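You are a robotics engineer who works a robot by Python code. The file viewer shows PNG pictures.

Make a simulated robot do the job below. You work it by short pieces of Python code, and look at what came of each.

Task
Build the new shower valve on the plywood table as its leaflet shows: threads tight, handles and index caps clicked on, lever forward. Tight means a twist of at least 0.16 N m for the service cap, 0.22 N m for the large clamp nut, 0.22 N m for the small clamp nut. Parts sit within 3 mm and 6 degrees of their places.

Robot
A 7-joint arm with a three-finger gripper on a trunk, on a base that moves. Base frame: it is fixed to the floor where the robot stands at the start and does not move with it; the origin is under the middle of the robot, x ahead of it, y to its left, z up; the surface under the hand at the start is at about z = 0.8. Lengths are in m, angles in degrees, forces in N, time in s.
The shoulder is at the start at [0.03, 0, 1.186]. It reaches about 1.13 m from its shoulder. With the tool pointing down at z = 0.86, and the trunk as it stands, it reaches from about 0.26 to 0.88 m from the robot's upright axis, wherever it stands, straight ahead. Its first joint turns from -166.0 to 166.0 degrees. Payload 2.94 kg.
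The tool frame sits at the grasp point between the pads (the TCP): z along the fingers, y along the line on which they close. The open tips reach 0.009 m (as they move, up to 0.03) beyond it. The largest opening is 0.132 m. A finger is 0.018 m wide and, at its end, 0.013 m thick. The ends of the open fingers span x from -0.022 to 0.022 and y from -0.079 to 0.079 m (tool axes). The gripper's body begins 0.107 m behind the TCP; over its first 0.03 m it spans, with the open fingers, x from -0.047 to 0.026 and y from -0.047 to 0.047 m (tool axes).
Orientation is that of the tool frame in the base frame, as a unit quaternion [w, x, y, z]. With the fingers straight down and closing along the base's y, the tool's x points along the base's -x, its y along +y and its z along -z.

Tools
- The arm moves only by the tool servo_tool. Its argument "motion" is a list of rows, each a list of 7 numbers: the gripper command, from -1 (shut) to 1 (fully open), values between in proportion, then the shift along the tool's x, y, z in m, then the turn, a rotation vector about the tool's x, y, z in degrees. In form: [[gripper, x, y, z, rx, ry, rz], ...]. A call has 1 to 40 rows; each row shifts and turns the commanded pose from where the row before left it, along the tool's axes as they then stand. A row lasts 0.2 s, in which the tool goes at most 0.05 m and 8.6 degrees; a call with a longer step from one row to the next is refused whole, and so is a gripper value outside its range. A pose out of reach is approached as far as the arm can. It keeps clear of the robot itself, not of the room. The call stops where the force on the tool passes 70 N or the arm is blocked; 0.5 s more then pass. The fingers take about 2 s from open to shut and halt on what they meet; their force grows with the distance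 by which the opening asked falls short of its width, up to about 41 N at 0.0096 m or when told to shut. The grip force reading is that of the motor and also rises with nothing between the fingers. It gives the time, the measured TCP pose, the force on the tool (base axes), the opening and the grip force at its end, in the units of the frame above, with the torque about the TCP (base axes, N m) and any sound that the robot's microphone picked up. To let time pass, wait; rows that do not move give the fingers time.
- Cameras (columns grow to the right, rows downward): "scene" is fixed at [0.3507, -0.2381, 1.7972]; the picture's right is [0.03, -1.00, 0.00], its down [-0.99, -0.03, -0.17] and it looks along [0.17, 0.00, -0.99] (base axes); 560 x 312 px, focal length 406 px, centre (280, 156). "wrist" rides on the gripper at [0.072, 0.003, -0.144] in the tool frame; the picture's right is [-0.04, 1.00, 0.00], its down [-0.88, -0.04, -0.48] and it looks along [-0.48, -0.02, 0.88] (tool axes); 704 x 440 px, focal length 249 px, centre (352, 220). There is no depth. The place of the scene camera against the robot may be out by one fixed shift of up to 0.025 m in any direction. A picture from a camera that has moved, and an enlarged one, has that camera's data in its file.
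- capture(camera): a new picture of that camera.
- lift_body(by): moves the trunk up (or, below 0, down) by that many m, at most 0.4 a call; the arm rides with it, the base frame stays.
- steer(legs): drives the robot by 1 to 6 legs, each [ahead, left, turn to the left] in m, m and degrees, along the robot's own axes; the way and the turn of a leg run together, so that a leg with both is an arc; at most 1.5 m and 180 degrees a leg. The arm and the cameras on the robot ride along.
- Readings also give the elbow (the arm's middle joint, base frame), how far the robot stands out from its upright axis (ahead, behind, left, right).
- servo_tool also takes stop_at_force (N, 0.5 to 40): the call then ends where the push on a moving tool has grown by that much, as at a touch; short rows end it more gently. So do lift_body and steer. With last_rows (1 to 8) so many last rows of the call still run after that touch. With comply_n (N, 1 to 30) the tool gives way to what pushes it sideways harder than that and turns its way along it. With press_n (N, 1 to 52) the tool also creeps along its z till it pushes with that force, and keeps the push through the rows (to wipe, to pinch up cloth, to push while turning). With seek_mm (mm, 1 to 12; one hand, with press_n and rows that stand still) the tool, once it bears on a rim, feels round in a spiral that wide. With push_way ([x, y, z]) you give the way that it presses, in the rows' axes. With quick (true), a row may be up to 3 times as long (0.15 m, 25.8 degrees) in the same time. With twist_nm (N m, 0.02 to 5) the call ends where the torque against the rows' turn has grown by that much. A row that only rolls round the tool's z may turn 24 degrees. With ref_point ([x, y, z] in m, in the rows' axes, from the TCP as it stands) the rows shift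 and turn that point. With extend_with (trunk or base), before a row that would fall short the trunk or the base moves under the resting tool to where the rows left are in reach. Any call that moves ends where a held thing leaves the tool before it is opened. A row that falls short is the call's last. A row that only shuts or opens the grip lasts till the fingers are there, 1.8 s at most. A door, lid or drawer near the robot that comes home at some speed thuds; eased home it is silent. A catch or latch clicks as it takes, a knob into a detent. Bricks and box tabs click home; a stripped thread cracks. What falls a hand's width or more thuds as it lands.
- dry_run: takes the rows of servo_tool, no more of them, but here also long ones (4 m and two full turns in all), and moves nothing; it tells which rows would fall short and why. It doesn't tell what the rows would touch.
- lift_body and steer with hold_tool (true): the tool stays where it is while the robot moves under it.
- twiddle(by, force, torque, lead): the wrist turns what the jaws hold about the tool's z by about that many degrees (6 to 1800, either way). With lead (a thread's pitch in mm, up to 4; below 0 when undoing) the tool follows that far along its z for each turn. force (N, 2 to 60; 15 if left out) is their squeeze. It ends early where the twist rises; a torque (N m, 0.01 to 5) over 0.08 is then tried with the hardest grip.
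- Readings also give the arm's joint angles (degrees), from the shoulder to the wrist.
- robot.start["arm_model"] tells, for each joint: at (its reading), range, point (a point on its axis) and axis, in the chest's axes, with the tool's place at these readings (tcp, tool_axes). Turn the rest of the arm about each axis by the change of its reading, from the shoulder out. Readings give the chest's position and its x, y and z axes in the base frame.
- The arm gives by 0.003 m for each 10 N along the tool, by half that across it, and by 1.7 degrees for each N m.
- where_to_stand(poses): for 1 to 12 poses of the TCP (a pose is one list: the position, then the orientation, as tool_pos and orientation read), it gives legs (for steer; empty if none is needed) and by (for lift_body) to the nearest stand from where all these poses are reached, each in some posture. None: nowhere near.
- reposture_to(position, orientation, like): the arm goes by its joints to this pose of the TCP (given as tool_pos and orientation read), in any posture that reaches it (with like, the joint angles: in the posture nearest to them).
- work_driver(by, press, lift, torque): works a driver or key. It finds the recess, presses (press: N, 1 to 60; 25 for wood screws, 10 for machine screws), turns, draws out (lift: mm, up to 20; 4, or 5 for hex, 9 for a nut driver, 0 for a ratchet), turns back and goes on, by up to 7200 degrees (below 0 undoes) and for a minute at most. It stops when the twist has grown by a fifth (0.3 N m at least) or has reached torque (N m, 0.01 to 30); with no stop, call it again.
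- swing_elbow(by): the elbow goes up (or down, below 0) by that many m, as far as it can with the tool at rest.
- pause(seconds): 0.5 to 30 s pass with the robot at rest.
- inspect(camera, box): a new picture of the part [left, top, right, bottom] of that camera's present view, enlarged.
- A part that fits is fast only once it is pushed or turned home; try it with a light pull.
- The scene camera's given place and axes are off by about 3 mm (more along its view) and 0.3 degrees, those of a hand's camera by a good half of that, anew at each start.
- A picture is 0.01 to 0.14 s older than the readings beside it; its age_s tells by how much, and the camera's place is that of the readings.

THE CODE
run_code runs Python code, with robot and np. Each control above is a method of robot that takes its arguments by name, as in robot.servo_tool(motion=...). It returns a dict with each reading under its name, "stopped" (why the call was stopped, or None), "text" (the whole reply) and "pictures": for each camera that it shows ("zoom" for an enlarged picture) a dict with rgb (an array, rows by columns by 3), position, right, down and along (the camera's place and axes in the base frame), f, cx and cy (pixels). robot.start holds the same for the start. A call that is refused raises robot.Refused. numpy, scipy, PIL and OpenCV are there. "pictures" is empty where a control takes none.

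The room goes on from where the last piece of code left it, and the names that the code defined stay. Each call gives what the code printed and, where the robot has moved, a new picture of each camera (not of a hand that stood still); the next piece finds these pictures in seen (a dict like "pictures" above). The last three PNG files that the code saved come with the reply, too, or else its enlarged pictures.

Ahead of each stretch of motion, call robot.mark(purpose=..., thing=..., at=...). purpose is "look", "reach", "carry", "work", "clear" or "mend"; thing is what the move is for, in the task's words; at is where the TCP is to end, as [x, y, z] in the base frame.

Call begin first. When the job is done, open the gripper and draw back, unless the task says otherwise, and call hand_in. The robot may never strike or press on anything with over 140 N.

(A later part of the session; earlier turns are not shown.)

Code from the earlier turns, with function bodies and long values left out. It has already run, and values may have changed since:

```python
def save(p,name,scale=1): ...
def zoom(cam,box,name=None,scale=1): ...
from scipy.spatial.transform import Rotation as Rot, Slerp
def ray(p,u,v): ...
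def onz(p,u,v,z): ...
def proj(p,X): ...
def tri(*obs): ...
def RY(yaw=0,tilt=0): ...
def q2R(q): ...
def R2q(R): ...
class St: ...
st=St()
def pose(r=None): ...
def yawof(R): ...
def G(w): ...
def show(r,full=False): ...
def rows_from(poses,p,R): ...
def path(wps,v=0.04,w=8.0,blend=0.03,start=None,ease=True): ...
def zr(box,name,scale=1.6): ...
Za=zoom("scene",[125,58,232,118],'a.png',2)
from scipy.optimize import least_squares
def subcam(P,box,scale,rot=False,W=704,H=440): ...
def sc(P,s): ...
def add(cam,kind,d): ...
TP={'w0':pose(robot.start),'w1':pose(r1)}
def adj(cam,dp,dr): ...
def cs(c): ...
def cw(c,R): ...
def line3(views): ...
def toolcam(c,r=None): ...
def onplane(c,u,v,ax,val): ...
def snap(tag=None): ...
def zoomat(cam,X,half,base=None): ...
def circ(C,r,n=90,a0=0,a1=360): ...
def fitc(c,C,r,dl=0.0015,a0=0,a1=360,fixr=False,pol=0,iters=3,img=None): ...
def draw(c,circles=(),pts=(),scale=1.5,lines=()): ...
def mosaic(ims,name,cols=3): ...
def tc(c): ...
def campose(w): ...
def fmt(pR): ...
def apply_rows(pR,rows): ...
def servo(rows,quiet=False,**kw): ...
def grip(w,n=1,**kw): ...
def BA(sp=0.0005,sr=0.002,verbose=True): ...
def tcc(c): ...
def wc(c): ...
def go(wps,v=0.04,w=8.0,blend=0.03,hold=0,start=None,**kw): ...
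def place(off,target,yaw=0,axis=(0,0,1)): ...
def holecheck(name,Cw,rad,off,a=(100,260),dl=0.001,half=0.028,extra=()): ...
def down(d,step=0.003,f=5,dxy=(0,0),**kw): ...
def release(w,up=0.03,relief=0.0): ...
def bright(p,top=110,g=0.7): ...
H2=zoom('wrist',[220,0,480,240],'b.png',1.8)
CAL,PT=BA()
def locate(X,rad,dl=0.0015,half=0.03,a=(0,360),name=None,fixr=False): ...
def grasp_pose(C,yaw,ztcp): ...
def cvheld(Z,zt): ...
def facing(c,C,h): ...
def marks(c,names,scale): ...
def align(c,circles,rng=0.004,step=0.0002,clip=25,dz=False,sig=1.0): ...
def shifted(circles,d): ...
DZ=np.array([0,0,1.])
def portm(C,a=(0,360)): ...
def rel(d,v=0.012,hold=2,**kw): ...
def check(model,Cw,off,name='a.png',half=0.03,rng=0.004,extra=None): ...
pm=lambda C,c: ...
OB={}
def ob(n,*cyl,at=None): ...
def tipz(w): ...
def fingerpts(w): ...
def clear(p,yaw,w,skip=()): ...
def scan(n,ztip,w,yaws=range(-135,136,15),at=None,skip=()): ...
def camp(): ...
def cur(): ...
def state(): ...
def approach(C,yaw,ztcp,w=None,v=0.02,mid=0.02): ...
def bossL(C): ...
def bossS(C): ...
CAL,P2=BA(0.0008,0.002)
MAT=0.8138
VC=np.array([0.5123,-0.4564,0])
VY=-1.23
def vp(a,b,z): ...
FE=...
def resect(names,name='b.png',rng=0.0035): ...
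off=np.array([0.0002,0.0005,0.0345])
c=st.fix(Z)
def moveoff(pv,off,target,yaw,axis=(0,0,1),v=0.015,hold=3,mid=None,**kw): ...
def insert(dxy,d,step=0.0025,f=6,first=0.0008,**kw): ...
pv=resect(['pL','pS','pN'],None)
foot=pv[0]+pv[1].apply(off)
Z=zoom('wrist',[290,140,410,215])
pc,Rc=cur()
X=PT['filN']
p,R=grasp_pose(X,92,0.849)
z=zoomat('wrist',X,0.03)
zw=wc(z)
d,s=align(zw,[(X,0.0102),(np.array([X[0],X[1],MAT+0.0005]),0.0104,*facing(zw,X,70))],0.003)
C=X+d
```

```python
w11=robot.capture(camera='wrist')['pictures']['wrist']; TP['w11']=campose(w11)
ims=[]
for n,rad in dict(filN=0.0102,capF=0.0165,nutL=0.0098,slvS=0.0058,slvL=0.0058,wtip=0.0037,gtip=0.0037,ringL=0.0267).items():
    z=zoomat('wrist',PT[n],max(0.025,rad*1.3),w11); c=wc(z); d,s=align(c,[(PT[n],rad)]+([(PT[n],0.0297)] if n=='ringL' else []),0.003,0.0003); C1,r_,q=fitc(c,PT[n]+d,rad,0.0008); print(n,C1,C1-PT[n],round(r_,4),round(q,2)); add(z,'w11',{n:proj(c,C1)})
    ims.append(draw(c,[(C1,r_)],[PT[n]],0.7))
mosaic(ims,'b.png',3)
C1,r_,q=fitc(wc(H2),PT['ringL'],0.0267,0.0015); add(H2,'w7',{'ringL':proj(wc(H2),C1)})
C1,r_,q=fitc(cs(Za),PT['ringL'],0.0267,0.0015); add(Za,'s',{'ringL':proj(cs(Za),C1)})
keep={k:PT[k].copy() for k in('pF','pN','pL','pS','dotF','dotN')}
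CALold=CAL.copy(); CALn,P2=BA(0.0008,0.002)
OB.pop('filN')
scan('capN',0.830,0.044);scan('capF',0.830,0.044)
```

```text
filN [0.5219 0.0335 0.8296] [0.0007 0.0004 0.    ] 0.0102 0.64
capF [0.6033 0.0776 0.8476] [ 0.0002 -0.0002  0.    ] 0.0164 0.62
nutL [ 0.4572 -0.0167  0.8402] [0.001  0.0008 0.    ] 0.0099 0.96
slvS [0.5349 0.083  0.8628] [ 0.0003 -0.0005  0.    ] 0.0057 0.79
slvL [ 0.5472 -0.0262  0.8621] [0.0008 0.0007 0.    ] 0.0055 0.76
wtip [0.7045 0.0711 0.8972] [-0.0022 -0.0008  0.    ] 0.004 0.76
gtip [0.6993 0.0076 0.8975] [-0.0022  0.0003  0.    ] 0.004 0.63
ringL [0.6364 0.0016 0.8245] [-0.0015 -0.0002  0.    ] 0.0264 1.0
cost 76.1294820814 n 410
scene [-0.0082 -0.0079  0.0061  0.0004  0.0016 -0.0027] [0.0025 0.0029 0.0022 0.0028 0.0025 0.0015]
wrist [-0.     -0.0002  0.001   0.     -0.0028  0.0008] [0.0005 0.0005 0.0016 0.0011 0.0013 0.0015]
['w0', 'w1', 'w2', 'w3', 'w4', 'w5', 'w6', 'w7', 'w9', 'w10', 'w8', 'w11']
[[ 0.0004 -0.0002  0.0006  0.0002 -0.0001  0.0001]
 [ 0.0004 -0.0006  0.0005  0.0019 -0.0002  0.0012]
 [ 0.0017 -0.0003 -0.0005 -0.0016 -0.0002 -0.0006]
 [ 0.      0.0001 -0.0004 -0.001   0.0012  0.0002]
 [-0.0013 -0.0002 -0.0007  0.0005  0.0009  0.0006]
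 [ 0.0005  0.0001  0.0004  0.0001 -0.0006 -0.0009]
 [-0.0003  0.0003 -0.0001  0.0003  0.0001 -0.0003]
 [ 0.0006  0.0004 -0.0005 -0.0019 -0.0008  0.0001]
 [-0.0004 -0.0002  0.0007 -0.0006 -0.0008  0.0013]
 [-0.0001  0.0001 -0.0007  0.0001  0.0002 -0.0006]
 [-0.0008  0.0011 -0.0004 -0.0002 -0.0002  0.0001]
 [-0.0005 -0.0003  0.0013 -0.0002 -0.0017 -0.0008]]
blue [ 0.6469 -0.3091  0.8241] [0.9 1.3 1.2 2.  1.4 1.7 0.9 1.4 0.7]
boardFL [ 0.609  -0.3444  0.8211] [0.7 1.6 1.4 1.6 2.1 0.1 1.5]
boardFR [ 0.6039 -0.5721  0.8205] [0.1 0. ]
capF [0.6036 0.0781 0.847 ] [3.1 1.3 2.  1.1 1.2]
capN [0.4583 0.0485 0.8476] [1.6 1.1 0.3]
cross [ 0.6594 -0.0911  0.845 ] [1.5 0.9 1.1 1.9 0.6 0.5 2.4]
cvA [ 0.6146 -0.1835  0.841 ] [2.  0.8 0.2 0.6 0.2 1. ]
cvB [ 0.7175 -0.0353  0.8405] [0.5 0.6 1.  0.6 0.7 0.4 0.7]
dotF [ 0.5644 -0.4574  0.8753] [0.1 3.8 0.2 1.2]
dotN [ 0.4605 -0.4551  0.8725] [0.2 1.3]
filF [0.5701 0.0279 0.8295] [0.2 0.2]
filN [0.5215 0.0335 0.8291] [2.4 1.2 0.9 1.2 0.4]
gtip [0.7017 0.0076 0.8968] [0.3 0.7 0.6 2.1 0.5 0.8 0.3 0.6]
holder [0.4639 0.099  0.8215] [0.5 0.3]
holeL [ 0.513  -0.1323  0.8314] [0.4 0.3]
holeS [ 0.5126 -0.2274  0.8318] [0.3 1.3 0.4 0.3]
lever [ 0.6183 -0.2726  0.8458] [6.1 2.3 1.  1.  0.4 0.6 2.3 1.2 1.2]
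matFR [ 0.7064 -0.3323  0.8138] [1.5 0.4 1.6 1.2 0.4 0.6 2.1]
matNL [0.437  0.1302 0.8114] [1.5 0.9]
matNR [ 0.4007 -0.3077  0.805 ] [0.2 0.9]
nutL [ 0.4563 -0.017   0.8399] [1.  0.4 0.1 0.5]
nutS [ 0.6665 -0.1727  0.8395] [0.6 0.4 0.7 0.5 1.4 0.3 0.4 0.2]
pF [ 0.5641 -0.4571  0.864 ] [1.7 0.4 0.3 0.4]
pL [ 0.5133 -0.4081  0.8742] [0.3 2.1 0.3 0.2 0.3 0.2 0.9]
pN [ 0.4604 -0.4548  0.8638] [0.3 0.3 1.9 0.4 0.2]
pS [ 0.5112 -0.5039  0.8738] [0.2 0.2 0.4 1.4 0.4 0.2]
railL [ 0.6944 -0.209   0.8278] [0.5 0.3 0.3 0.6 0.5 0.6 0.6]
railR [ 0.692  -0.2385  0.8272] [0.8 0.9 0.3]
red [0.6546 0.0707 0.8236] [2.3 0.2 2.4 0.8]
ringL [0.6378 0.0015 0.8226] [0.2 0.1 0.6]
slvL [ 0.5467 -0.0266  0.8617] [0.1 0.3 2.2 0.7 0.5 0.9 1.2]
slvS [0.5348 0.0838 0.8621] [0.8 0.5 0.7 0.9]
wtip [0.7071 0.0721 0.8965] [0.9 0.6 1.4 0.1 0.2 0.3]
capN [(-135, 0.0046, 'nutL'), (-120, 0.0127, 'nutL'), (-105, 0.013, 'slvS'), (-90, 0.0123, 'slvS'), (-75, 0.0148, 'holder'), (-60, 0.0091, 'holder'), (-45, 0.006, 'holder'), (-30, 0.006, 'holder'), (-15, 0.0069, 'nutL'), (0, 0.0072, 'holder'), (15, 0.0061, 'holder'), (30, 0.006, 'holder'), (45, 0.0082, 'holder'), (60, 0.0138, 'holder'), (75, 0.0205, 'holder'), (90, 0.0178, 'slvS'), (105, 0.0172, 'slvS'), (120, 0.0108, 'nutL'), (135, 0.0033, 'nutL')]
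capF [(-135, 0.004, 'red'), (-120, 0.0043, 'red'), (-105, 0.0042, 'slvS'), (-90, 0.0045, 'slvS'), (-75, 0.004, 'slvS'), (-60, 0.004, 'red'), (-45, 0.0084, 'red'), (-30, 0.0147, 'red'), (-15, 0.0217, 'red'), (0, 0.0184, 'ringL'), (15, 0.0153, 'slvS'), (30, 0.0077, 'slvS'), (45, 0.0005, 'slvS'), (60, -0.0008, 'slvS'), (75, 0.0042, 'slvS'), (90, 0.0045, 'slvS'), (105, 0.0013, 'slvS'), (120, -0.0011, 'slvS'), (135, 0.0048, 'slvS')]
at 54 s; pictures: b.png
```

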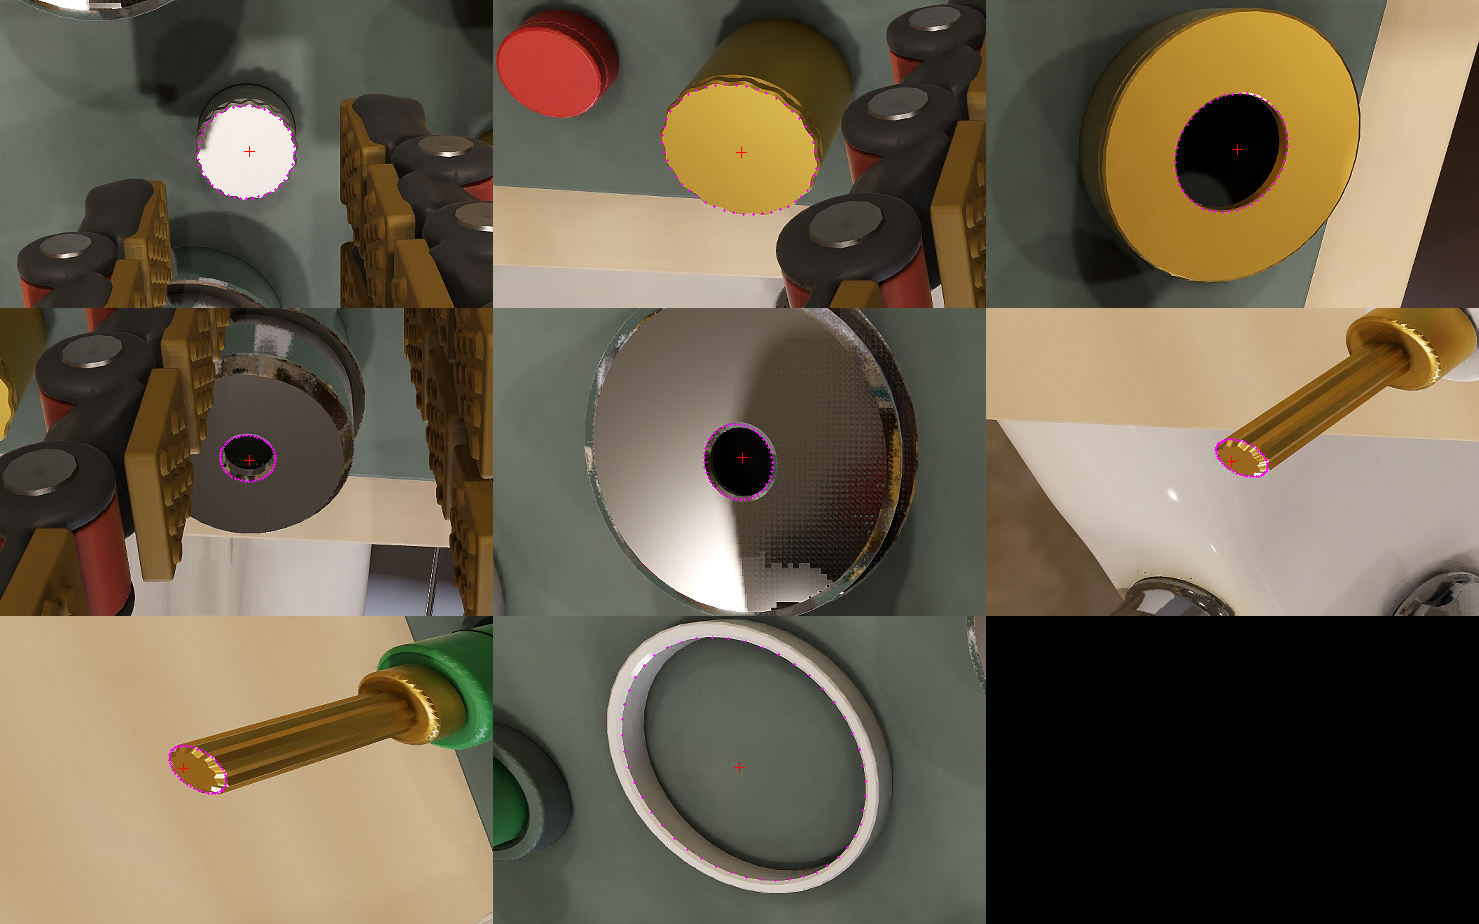

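```python
CAL=CALn; PT.update(P2); GC=np.array([0,0.0008,0]); MAT=0.8135
VC=np.array([0.5122,-0.4560,0])
PT['pF']=vp(0.052,0,0.864);PT['pN']=vp(-0.052,0,0.864);PT['pL']=vp(0,0.048,0.874);PT['pS']=vp(0,-0.048,0.874)
PT['dotF']=PT['pF']+[0,-0.0003,0.013];PT['dotN']=PT['pN']+[0.0005,-0.0003,0.013]
z=zoomat('wrist',PT['filN'],0.03); zw=wc(z); X=PT['filN']
d,s=align(zw,[(X,0.0102),(np.array([X[0],X[1],MAT+0.0005]),0.0104,*facing(zw,X,70))],0.003); C=X+d; print(C,s)
approach(C,90,0.8495,0.030); state()
grip(0.0155); pg=cur(); state()
zb=pg[0][2]-MAT; print('foot z in tool',zb)
p,R=place([0,0.001,zb],PT['dotN']+[0,0,0.04],80)
robot.mark(purpose="carry",thing="second filter",at=list(map(float,p-[0,0,0.052])))
go([(pg[0]+[0,0,0.09],None,None),(p+[0.005,0.06,0.012],R,None),(p,R,None)],hold=3,start=pg)
state()
Z=zoom('wrist',[290,140,410,215]); tz=tcc(Z)
def heldfit(tz,C0,r_,a=(-70,70),rng=0.003):
    d,s=align(tz,[(np.array(C0,float),r_,*a)],rng,0.00015); print('held',np.array(C0)+d,round(s,2)); return np.array(C0)+d
f1=heldfit(tz,[0,0.001,zb-0.0005],0.0104); t1=heldfit(tz,[0,0.001,zb-0.0155],0.0105,(100,260))
save(draw(tz,[(f1,0.0104),(t1,0.0105)],scale=1.6),'a.png')
```

```text
[0.5216 0.0334 0.8291] 0.6811535296206425
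t=55.1 p=[0.5212 0.0328 0.8506] yaw=90.2 z=[-0.      0.0028 -1.    ] F=[0.3, -0.5, 0.5] T=[-0.03, 0.0, 0.0] gap=0.0301 gf=0.1 j=[-3.6, 17.7, 40.7, 97.4, 0.7, 24.0, -87.2] stop=None {"joints allow a turn about the tool's z of": [250.0, -80.0]}
cmd [0.5217 0.0335 0.8495] yaw=90.00 z=[ 0. -0.] | cam [0.5216 0.0326 0.8497] yaw=90.19 z=[0.0007 0.0007] | fused [0.5214 0.0327 0.8501] yaw=90.17 z=[0.0003 0.0018]
t=56.1 p=[0.5217 0.0331 0.8516] yaw=90.2 z=[-0.      0.0028 -1.    ] F=[0.9, -0.5, 0.2] T=[0.0, 0.02, -0.02] gap=0.0208 gf=20.7 j=[-3.6, 17.7, 40.7, 97.4, 0.6, 24.1, -87.1] stop=None {'mean force': [-0.02, 0.02, -0.09], "joints allow a turn about the tool's z of": [250.0, -80.0]}
cmd [0.5217 0.0335 0.8495] yaw=90.00 z=[ 0. -0.] | cam [0.522  0.0329 0.8512] yaw=90.17 z=[-0.0014  0.0006] | fused [0.5218 0.033  0.8514] yaw=90.17 z=[-0.0007  0.0017]
foot z in tool 0.03791856686946893
t=60.8 p=[ 0.4617 -0.455   0.9532] yaw=80.0 z=[ 0.  0. -1.] F=[0.9, 0.2, 0.2] T=[-0.01, -0.01, 0.0] gap=0.0208 gf=21.1 j=[46.6, 25.0, 29.0, 80.9, 0.2, 44.8, -126.8] stop=None {'mean force': [0.19, -0.19, 0.0], "joints allow a turn about the tool's z of": [290.0, -40.0]}
cmd [ 0.4617 -0.4554  0.9549] yaw=80.00 z=[ 0. -0.] | cam [ 0.4619 -0.4557  0.9524] yaw=80.02 z=[-0.0006 -0.0011] | fused [ 0.4618 -0.4553  0.9528] yaw=80.02 z=[-0.0003 -0.0006]
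held [-0.0009  0.0009  0.0374] 0.9
held [-0.0016  0.0008  0.0224] 0.86
at 61 s; pictures: scene, wrist, a.png
```

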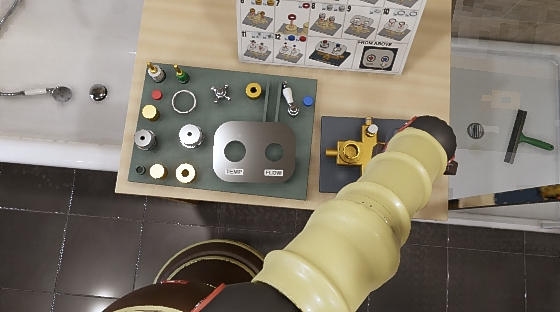

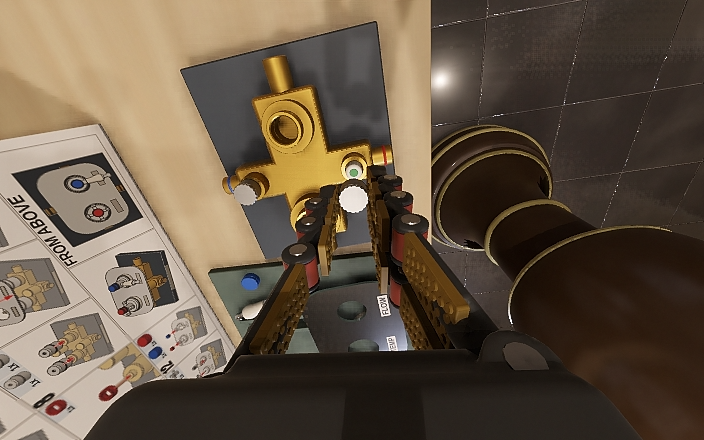

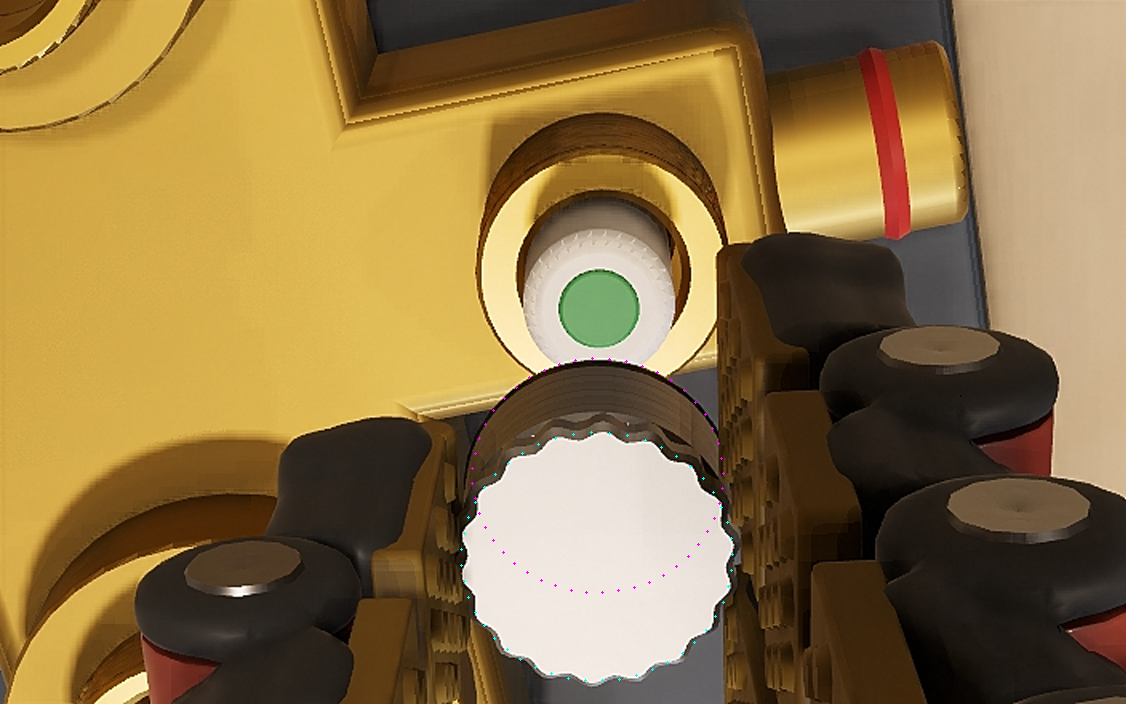

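```python
off=np.array([-0.0008,0.0009,0.037])
FE['pN']=lambda c:[(PT['pN'],0.0126,*facing(c,PT['pN'],100)),(PT['pN'],0.009,*facing(c,PT['pN'],80))]
FE['pF']=lambda c:[(PT['pF'],0.0126,*facing(c,PT['pF'],70))]
pv=resect(['pS','pN','pF'],'c.png')
c=st.fix(Z); d,s=align(c,[(PT['dotN'],0.004)],0.002); PT['dotN']=PT['dotN']+d; print('dotN',PT['dotN']-PT['pN'])
moveoff(pv,off,PT['dotN']+[0,0,0.004],80,mid=0.012)
FE['pN']=lambda c:[(PT['pN'],0.0126,*facing(c,PT['pN'],55)),(PT['pN'],0.009,*facing(c,PT['pN'],35))]
pv=resect(['pS','pN','pF'],rng=0.0025); foot=pv[0]+pv[1].apply(off); print('delta',PT['dotN']-foot)
Z=zoom('wrist',[290,140,410,215]); save(draw(st.fix(Z),[(PT['pN'],0.0126),(PT['dotN'],0.0073),(foot,0.0104)],scale=1.6),'a.png')
```

```text
pS [-0.0006 -0.001 ] 0.82
   pN [-0.0003 -0.0009] 0.86
   pF [-0.0005 -0.001 ] 0.6
  corr [ 0.0003  0.0008  0.0004  0.0002 -0.0003  0.0009] res 0.5 tool [ 0.4622 -0.4549  0.9528] yaw=80.06 z=[-0.0003 -0.0009]
dotN [ 0.0004 -0.001   0.013 ]
t=62.3 p=[ 0.4611 -0.4567  0.9187] yaw=80.0 z=[ 0.0015  0.0013 -1.    ] F=[-0.3, -0.2, -0.4] T=[0.02, -0.02, 0.01] gap=0.0208 gf=20.6 j=[46.8, 27.4, 30.3, 80.2, 0.2, 41.8, -127.0] stop=None {'mean force': [0.03, 0.23, -0.38], "joints allow a turn about the tool's z of": [290.0, -40.0]}
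   pS [-0.0002 -0.0018] 0.79
   pN [ 0.0002 -0.0017] 0.67
   pF [-0.0001 -0.0018] 0.71
  corr [-0.0001  0.0015  0.0004  0.0002 -0.      0.0009] res 0.7 tool [ 0.4609 -0.456   0.9182] yaw=80.04 z=[ 0.0008 -0.0002]
delta [ 0.0004 -0.0008 -0.0042]
at 62 s; pictures: scene, wrist, c.png, b.png, a.png
```

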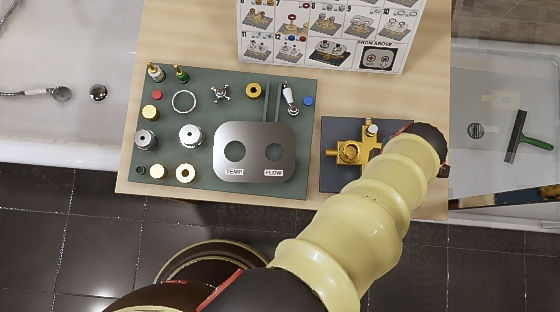

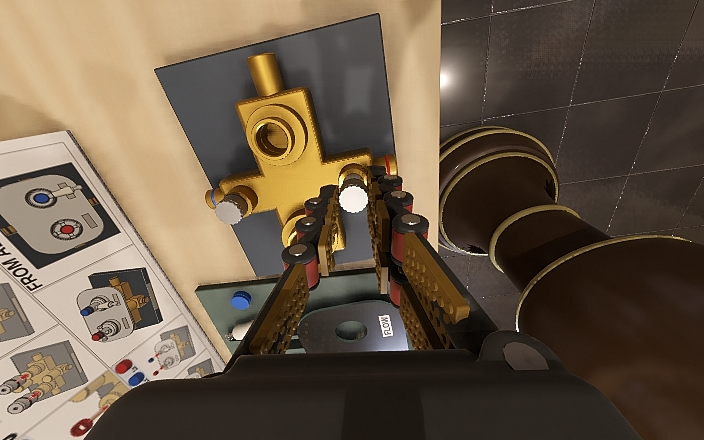

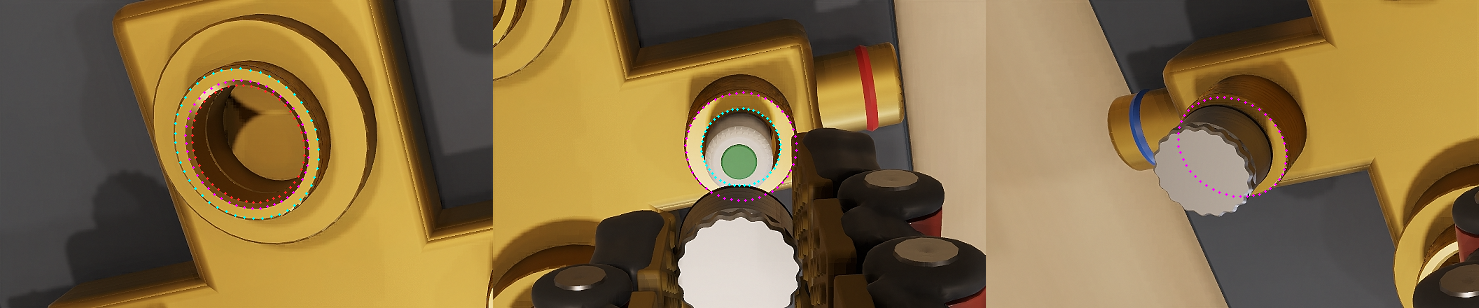

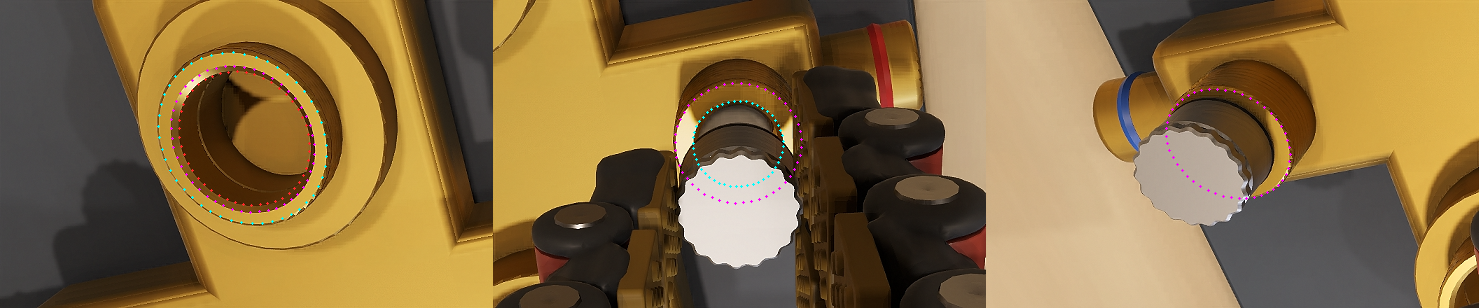

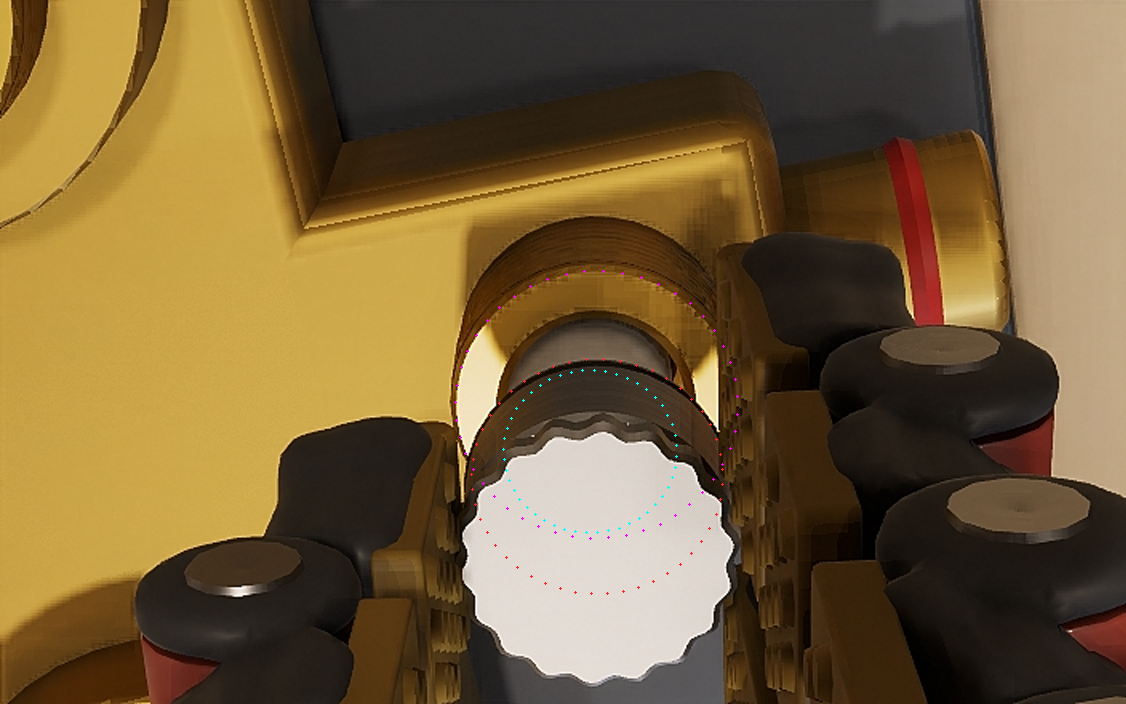

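```python
insert((0.0003,-0.0003),0.0195)
pv=resect(['pS','pN','pF'],None,rng=0.0025); foot=pv[0]+pv[1].apply(off); print('foot',foot,'delta',PT['dotN']-foot)
Z=zoom('wrist',[290,140,410,215]); save(draw(st.fix(Z),[(PT['pN'],0.0126),(foot,0.0104)],scale=1.6),'a.png')
zoom('wrist',[190,160,280,240],'b.png',1.5);
```

```text
t=64.5 p=[ 0.461  -0.4562  0.9007] yaw=80.0 z=[ 0.0015  0.0013 -1.    ] F=[-0.8, 0.3, 2.2] T=[0.02, 0.0, 0.03] gap=0.0208 gf=20.7 j=[46.8, 28.9, 30.9, 79.6, 0.3, 40.4, -127.1] stop=None {"joints allow a turn about the tool's z of": [290.0, -40.0]}
   pS [ 0.0016 -0.0001] 0.71
   pN [0.003  0.0018] 0.45
   pF [ 0.0017 -0.0001] 0.7
  corr [-0.0021 -0.0006  0.001  -0.001   0.      0.0042] res 10.0 tool [ 0.4606 -0.4573  0.9014] yaw=80.25 z=[ 0.0026 -0.0017]
foot [ 0.4599 -0.4564  0.8644] delta [0.0007 0.0005 0.0126]
at 65 s; pictures: scene, wrist, a.png, b.png
```

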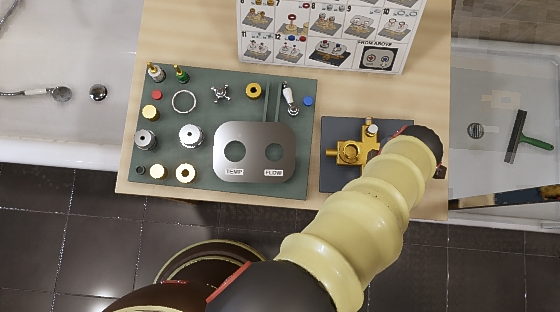

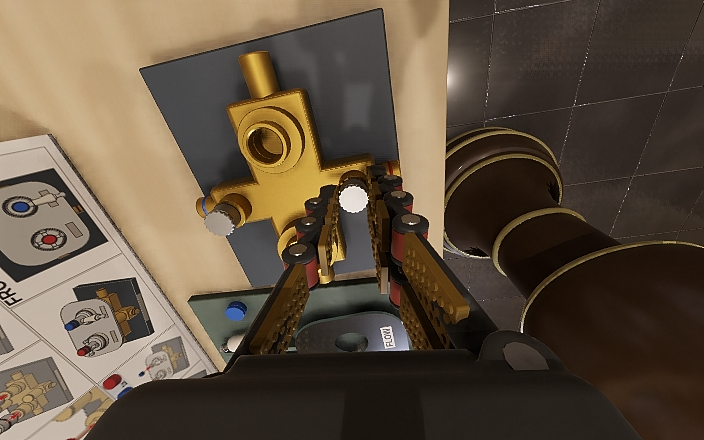

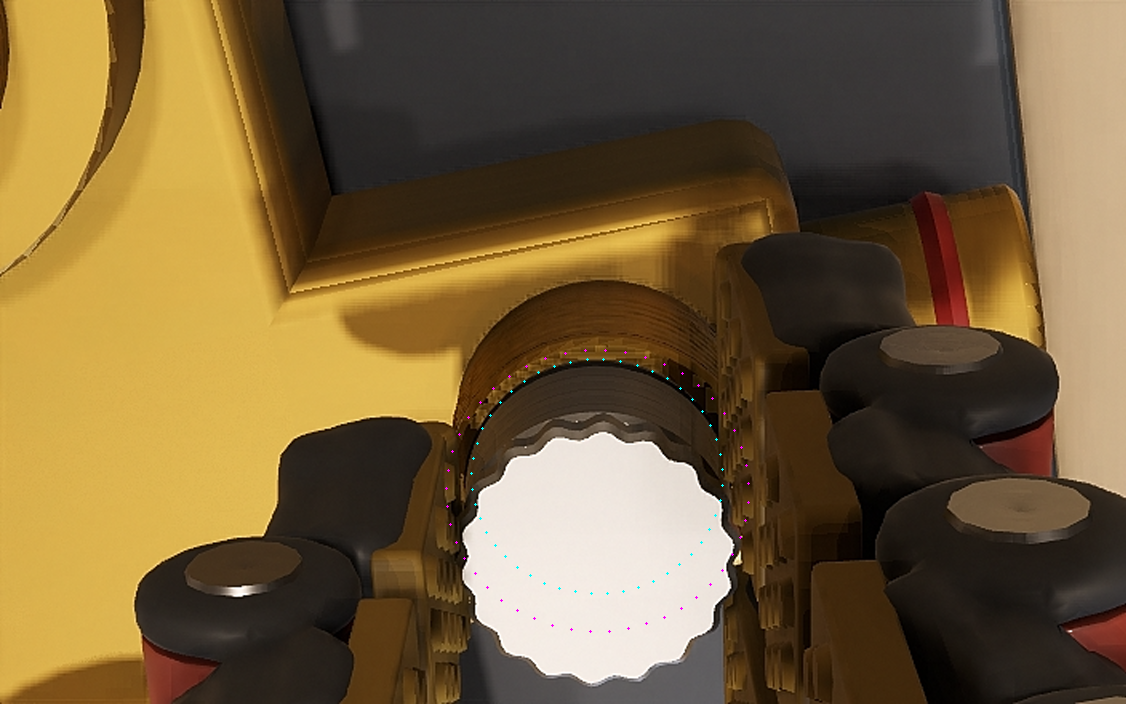

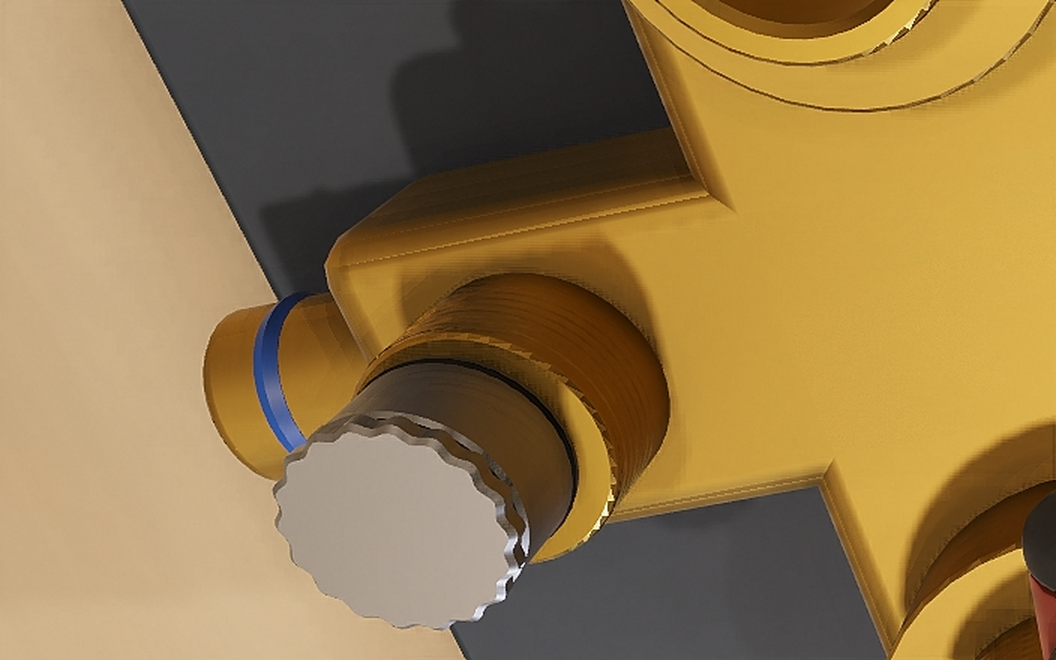

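```python
robot.mark(purpose="clear",thing="second filter",at=[0.461,-0.456,0.95])
release(0.032,relief=0.001)
pc,Rc=cur()
X=PT['capN']; p,R=grasp_pose(X,80,0.860)
robot.mark(purpose="reach",thing="first service cap",at=list(map(float,p)))
go([(pc+[0,0,0.055],Rc,G(0.036)),(p+[0.0,-0.04,0.09],R,G(0.046)),(p+[0,0,0.07],R,None),(p+[0,0,0.045],R,None)],hold=3)
state()
def capm(X,c): return [(X,0.0164),(np.array([X[0],X[1],MAT+0.0005]),0.0165,*facing(c,X,70))]
z=zoomat('wrist',X,0.035); zw=wc(z); d,s=align(zw,[(X,0.0164)],0.003); C=X+d; print(C,s)
C2,r2_,q=fitc(zw,[C[0],C[1],MAT+0.0005],0.0168,0.001,*facing(zw,X,70)); print(C2,r2_,q)
save(draw(zw,[(C,0.0164),(C2,r2_)],[X]),'a.png')
zoom('scene',[340,110,410,190],'b.png',2);
```

```text
t=65.6 p=[ 0.4609 -0.4562  0.9007] yaw=80.0 z=[ 0.0015  0.0013 -1.    ] F=[0.2, 0.3, -0.5] T=[-0.01, -0.04, 0.0] gap=0.032 gf=0.1 j=[46.8, 28.9, 30.9, 79.6, 0.3, 40.4, -127.1] stop=None {"joints allow a turn about the tool's z of": [290.0, -40.0]}
t=70.3 p=[0.4599 0.0484 0.904 ] yaw=79.8 z=[ 0.0015  0.0013 -1.    ] F=[-0.6, 0.3, -0.6] T=[-0.03, 0.0, 0.01] gap=0.0453 gf=0.1 j=[-6.3, 5.5, 41.5, 107.8, 0.3, 24.9, -73.6] stop=None {'mean force': [0.48, -0.03, -0.23], "joints allow a turn about the tool's z of": [240.0, -90.0]}
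cmd [0.4591 0.0484 0.905 ] yaw=80.00 z=[0. 0.] | cam [0.4588 0.0478 0.904 ] yaw=79.66 z=[-0.     -0.0012] | fused [0.4594 0.0481 0.904 ] yaw=79.72 z=[0.0008 0.    ]
[0.4582 0.0485 0.8476] 0.7763237566983027
[0.4583 0.0486 0.814 ] 0.017118069347516907 1.0
at 70 s; pictures: scene, wrist, a.png, b.png
```

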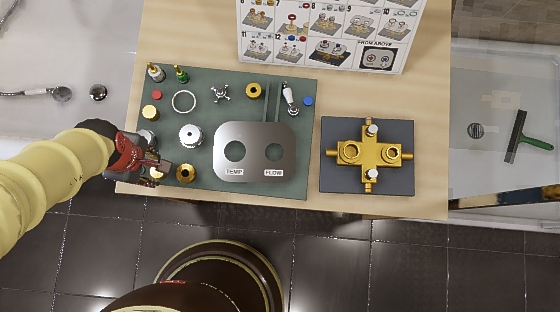

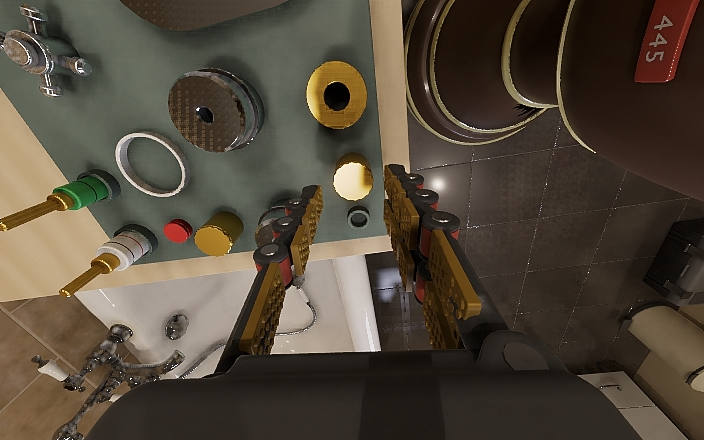

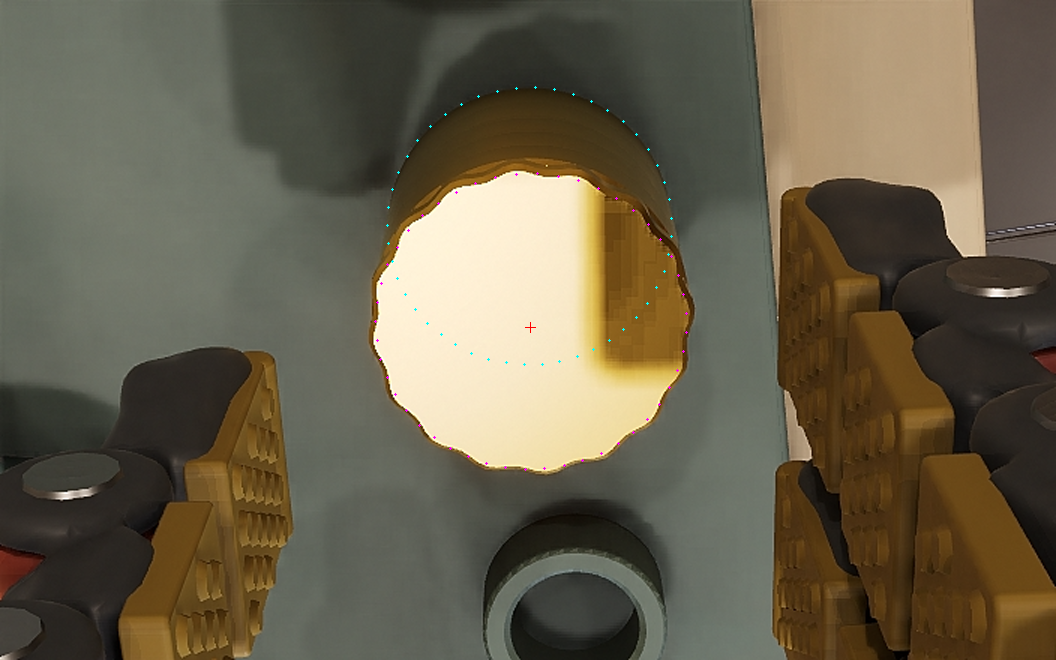

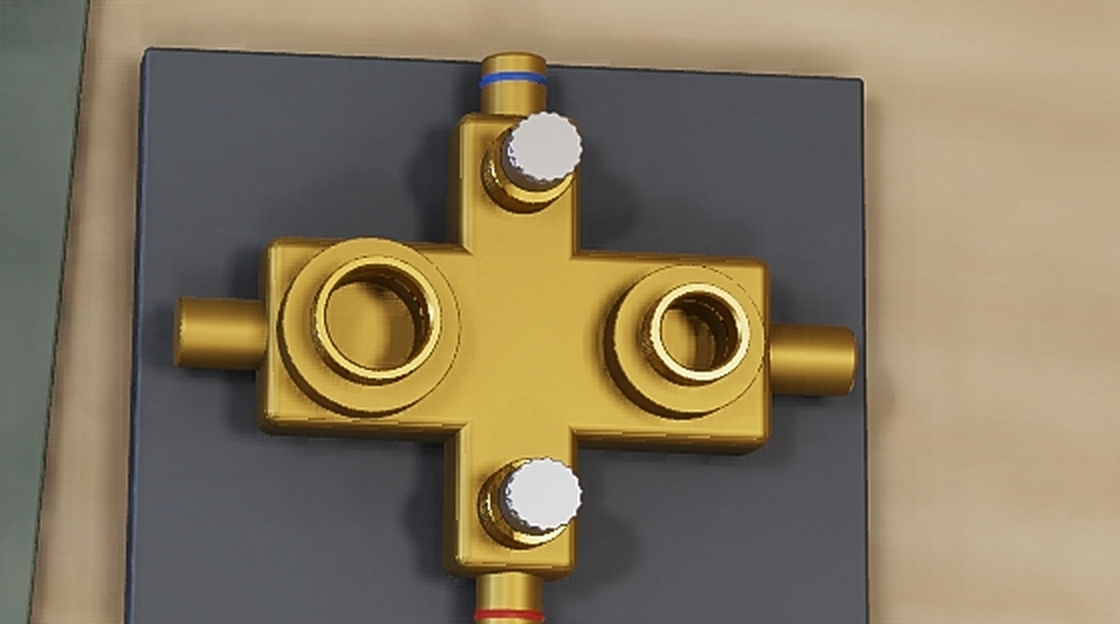

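```python
approach(C,80,0.8595,0.044); state()
grip(0.028); pg=cur(); state()
zb=pg[0][2]-MAT; print('foot z in tool',zb)
p,R=place([0,0.0008,zb],PT['pN']+[0,0,0.024],112)
robot.mark(purpose="carry",thing="first service cap",at=list(map(float,p-[0,0,0.028])))
go([(pg[0]+[0,0,0.085],None,None),(p+[0.0,0.05,0.022],R,None),(p+[0,0,0.012],R,None),(p,R,None)],hold=3,start=pg)
state(); OB.pop('capN')
Z=zoom('wrist',[280,135,420,225]); tz=tcc(Z)
f1=heldfit(tz,[0,0.001,zb-0.0005],0.0171); t1=heldfit(tz,[0,0.001,zb-0.034],0.0164,(90,270))
save(draw(tz,[(f1,0.0171),(t1,0.0164)],scale=1.6),'a.png')
```

```text
t=71.8 p=[0.4582 0.0477 0.8602] yaw=80.2 z=[-0.0002 -0.0028 -1.    ] F=[0.4, -0.7, 0.2] T=[0.01, 0.02, 0.02] gap=0.0437 gf=0.0 j=[-6.4, 10.5, 44.0, 105.5, -0.3, 19.8, -73.5] stop=None {"joints allow a turn about the tool's z of": [240.0, -90.0]}
cmd [0.4596 0.0487 0.8595] yaw=80.00 z=[-0.  0.] | cam [0.4584 0.0486 0.8605] yaw=80.21 z=[-0.0011 -0.0044] | fused [0.4583 0.0482 0.8603] yaw=80.20 z=[-0.0007 -0.0036]
t=72.8 p=[0.4577 0.0477 0.8612] yaw=80.2 z=[-0.0002 -0.0028 -1.    ] F=[0.3, 0.1, 0.3] T=[0.05, -0.02, 0.0] gap=0.0332 gf=18.8 j=[-6.5, 10.5, 44.0, 105.5, -0.5, 19.9, -73.3] stop=None {'mean force': [0.21, -0.01, 0.19], "joints allow a turn about the tool's z of": [240.0, -90.0]}
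cmd [0.4596 0.0487 0.8595] yaw=80.00 z=[-0.  0.] | cam [0.458  0.0484 0.8588] yaw=80.15 z=[-0.002  -0.0084] | fused [0.4579 0.048  0.86  ] yaw=80.17 z=[-0.0011 -0.0056]
foot z in tool 0.046488030425800075
t=77.7 p=[ 0.4602 -0.455   0.932 ] yaw=111.9 z=[-0.0016  0.0083 -1.    ] F=[-0.7, -0.1, -0.5] T=[-0.02, 0.03, -0.04] gap=0.0332 gf=18.7 j=[46.8, 26.5, 30.1, 80.3, 0.5, 43.3, -159.1] stop=None {'mean force': [-0.15, 0.1, -1.17], "joints allow a turn about the tool's z of": [330.0, -10.0]}
cmd [ 0.461  -0.4546  0.9345] yaw=112.00 z=[ 0. -0.] | cam [ 0.4603 -0.4551  0.932 ] yaw=111.91 z=[0.0006 0.0065] | fused [ 0.4602 -0.455   0.932 ] yaw=111.91 z=[-0.0005  0.0074]
held [-0.0008  0.0007  0.046 ] 0.6
held [-0.0006  0.0007  0.0125] 0.79
at 78 s; pictures: scene, wrist, a.png
```

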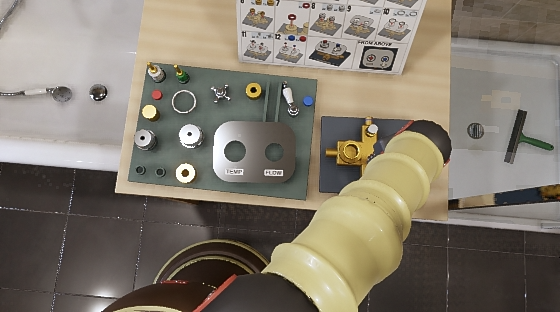

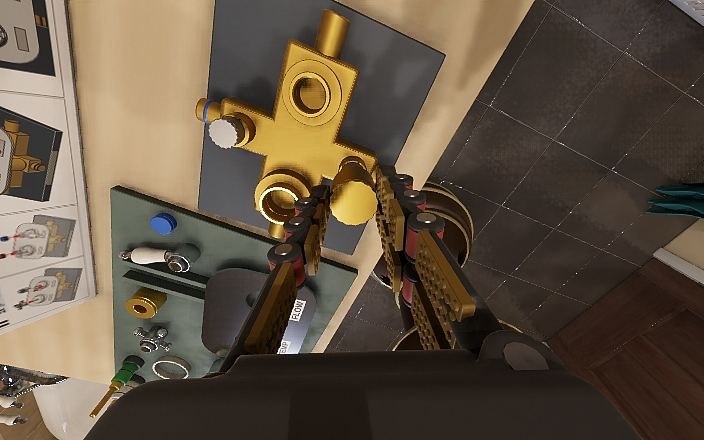

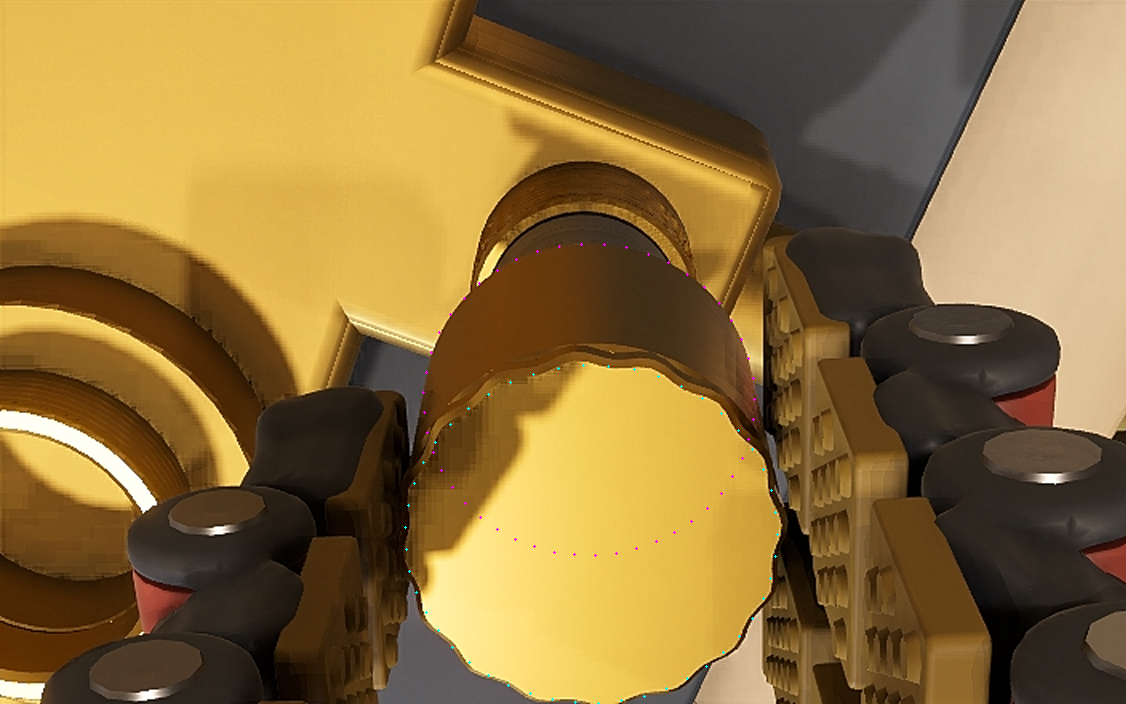

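```python
ob('holder2',(0.0115,0.824),at=PT['capN'])
off=np.array([-0.0008,0.0007,0.0465])
FE['pNb']=lambda c:[(PT['pN']-0.0125*DZ,0.0129,*facing(c,PT['pN'],60)),(PT['pN'],0.0126,*facing(c,PT['pN'],45))]
pv=resect(['pS','pF','pNb'],'c.png',rng=0.0025); foot=pv[0]+pv[1].apply(off); print('delta',PT['pN']-foot)
moveoff(pv,off,PT['pN']+[0,0,0.003],112,v=0.008,mid=0.016)
pv=resect(['pS','pF'],'b.png',rng=0.0025); foot=pv[0]+pv[1].apply(off); print('delta',PT['pN']-foot)
Z=zoom('wrist',[280,135,420,225]); save(draw(st.fix(Z),[(PT['pN'],0.0126),(PT['pN']-0.0125*DZ,0.0129),(foot,0.0171)],scale=1.6),'a.png')
```

```text
pS [ 0.0002 -0.0016] 0.82
   pF [ 0.0001 -0.0017] 0.57
   pNb [ 0.0008 -0.0024] 0.59
  corr [-0.0002  0.0013  0.0011  0.0009  0.0014 -0.0003] res 3.2 tool [ 0.4599 -0.4536  0.9332] yaw=111.89 z=[-0.0008  0.0074]
delta [ 0.0013 -0.0021 -0.0227]
t=79.2 p=[ 0.4629 -0.4564  0.9119] yaw=111.9 z=[-0.0017  0.0011 -1.    ] F=[-0.2, -0.2, -1.5] T=[-0.01, 0.02, 0.03] gap=0.0332 gf=18.8 j=[46.6, 28.2, 30.7, 79.5, 0.0, 41.4, -158.5] stop=None {'mean force': [0.07, 0.21, -1.13], "joints allow a turn about the tool's z of": [330.0, -10.0]}
   pS [ 0.0008 -0.0017] 0.53
   pF [ 0.0012 -0.0016] 0.64
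  corr [-0.0006  0.0017 -0.0008  0.0004  0.0006  0.0011] res 0.3 tool [ 0.4625 -0.4553  0.9121] yaw=111.86 z=[-0.0008 -0.0003]
delta [-0.0013 -0.     -0.0016]
at 79 s; pictures: scene, wrist, c.png, b.png, a.png
```

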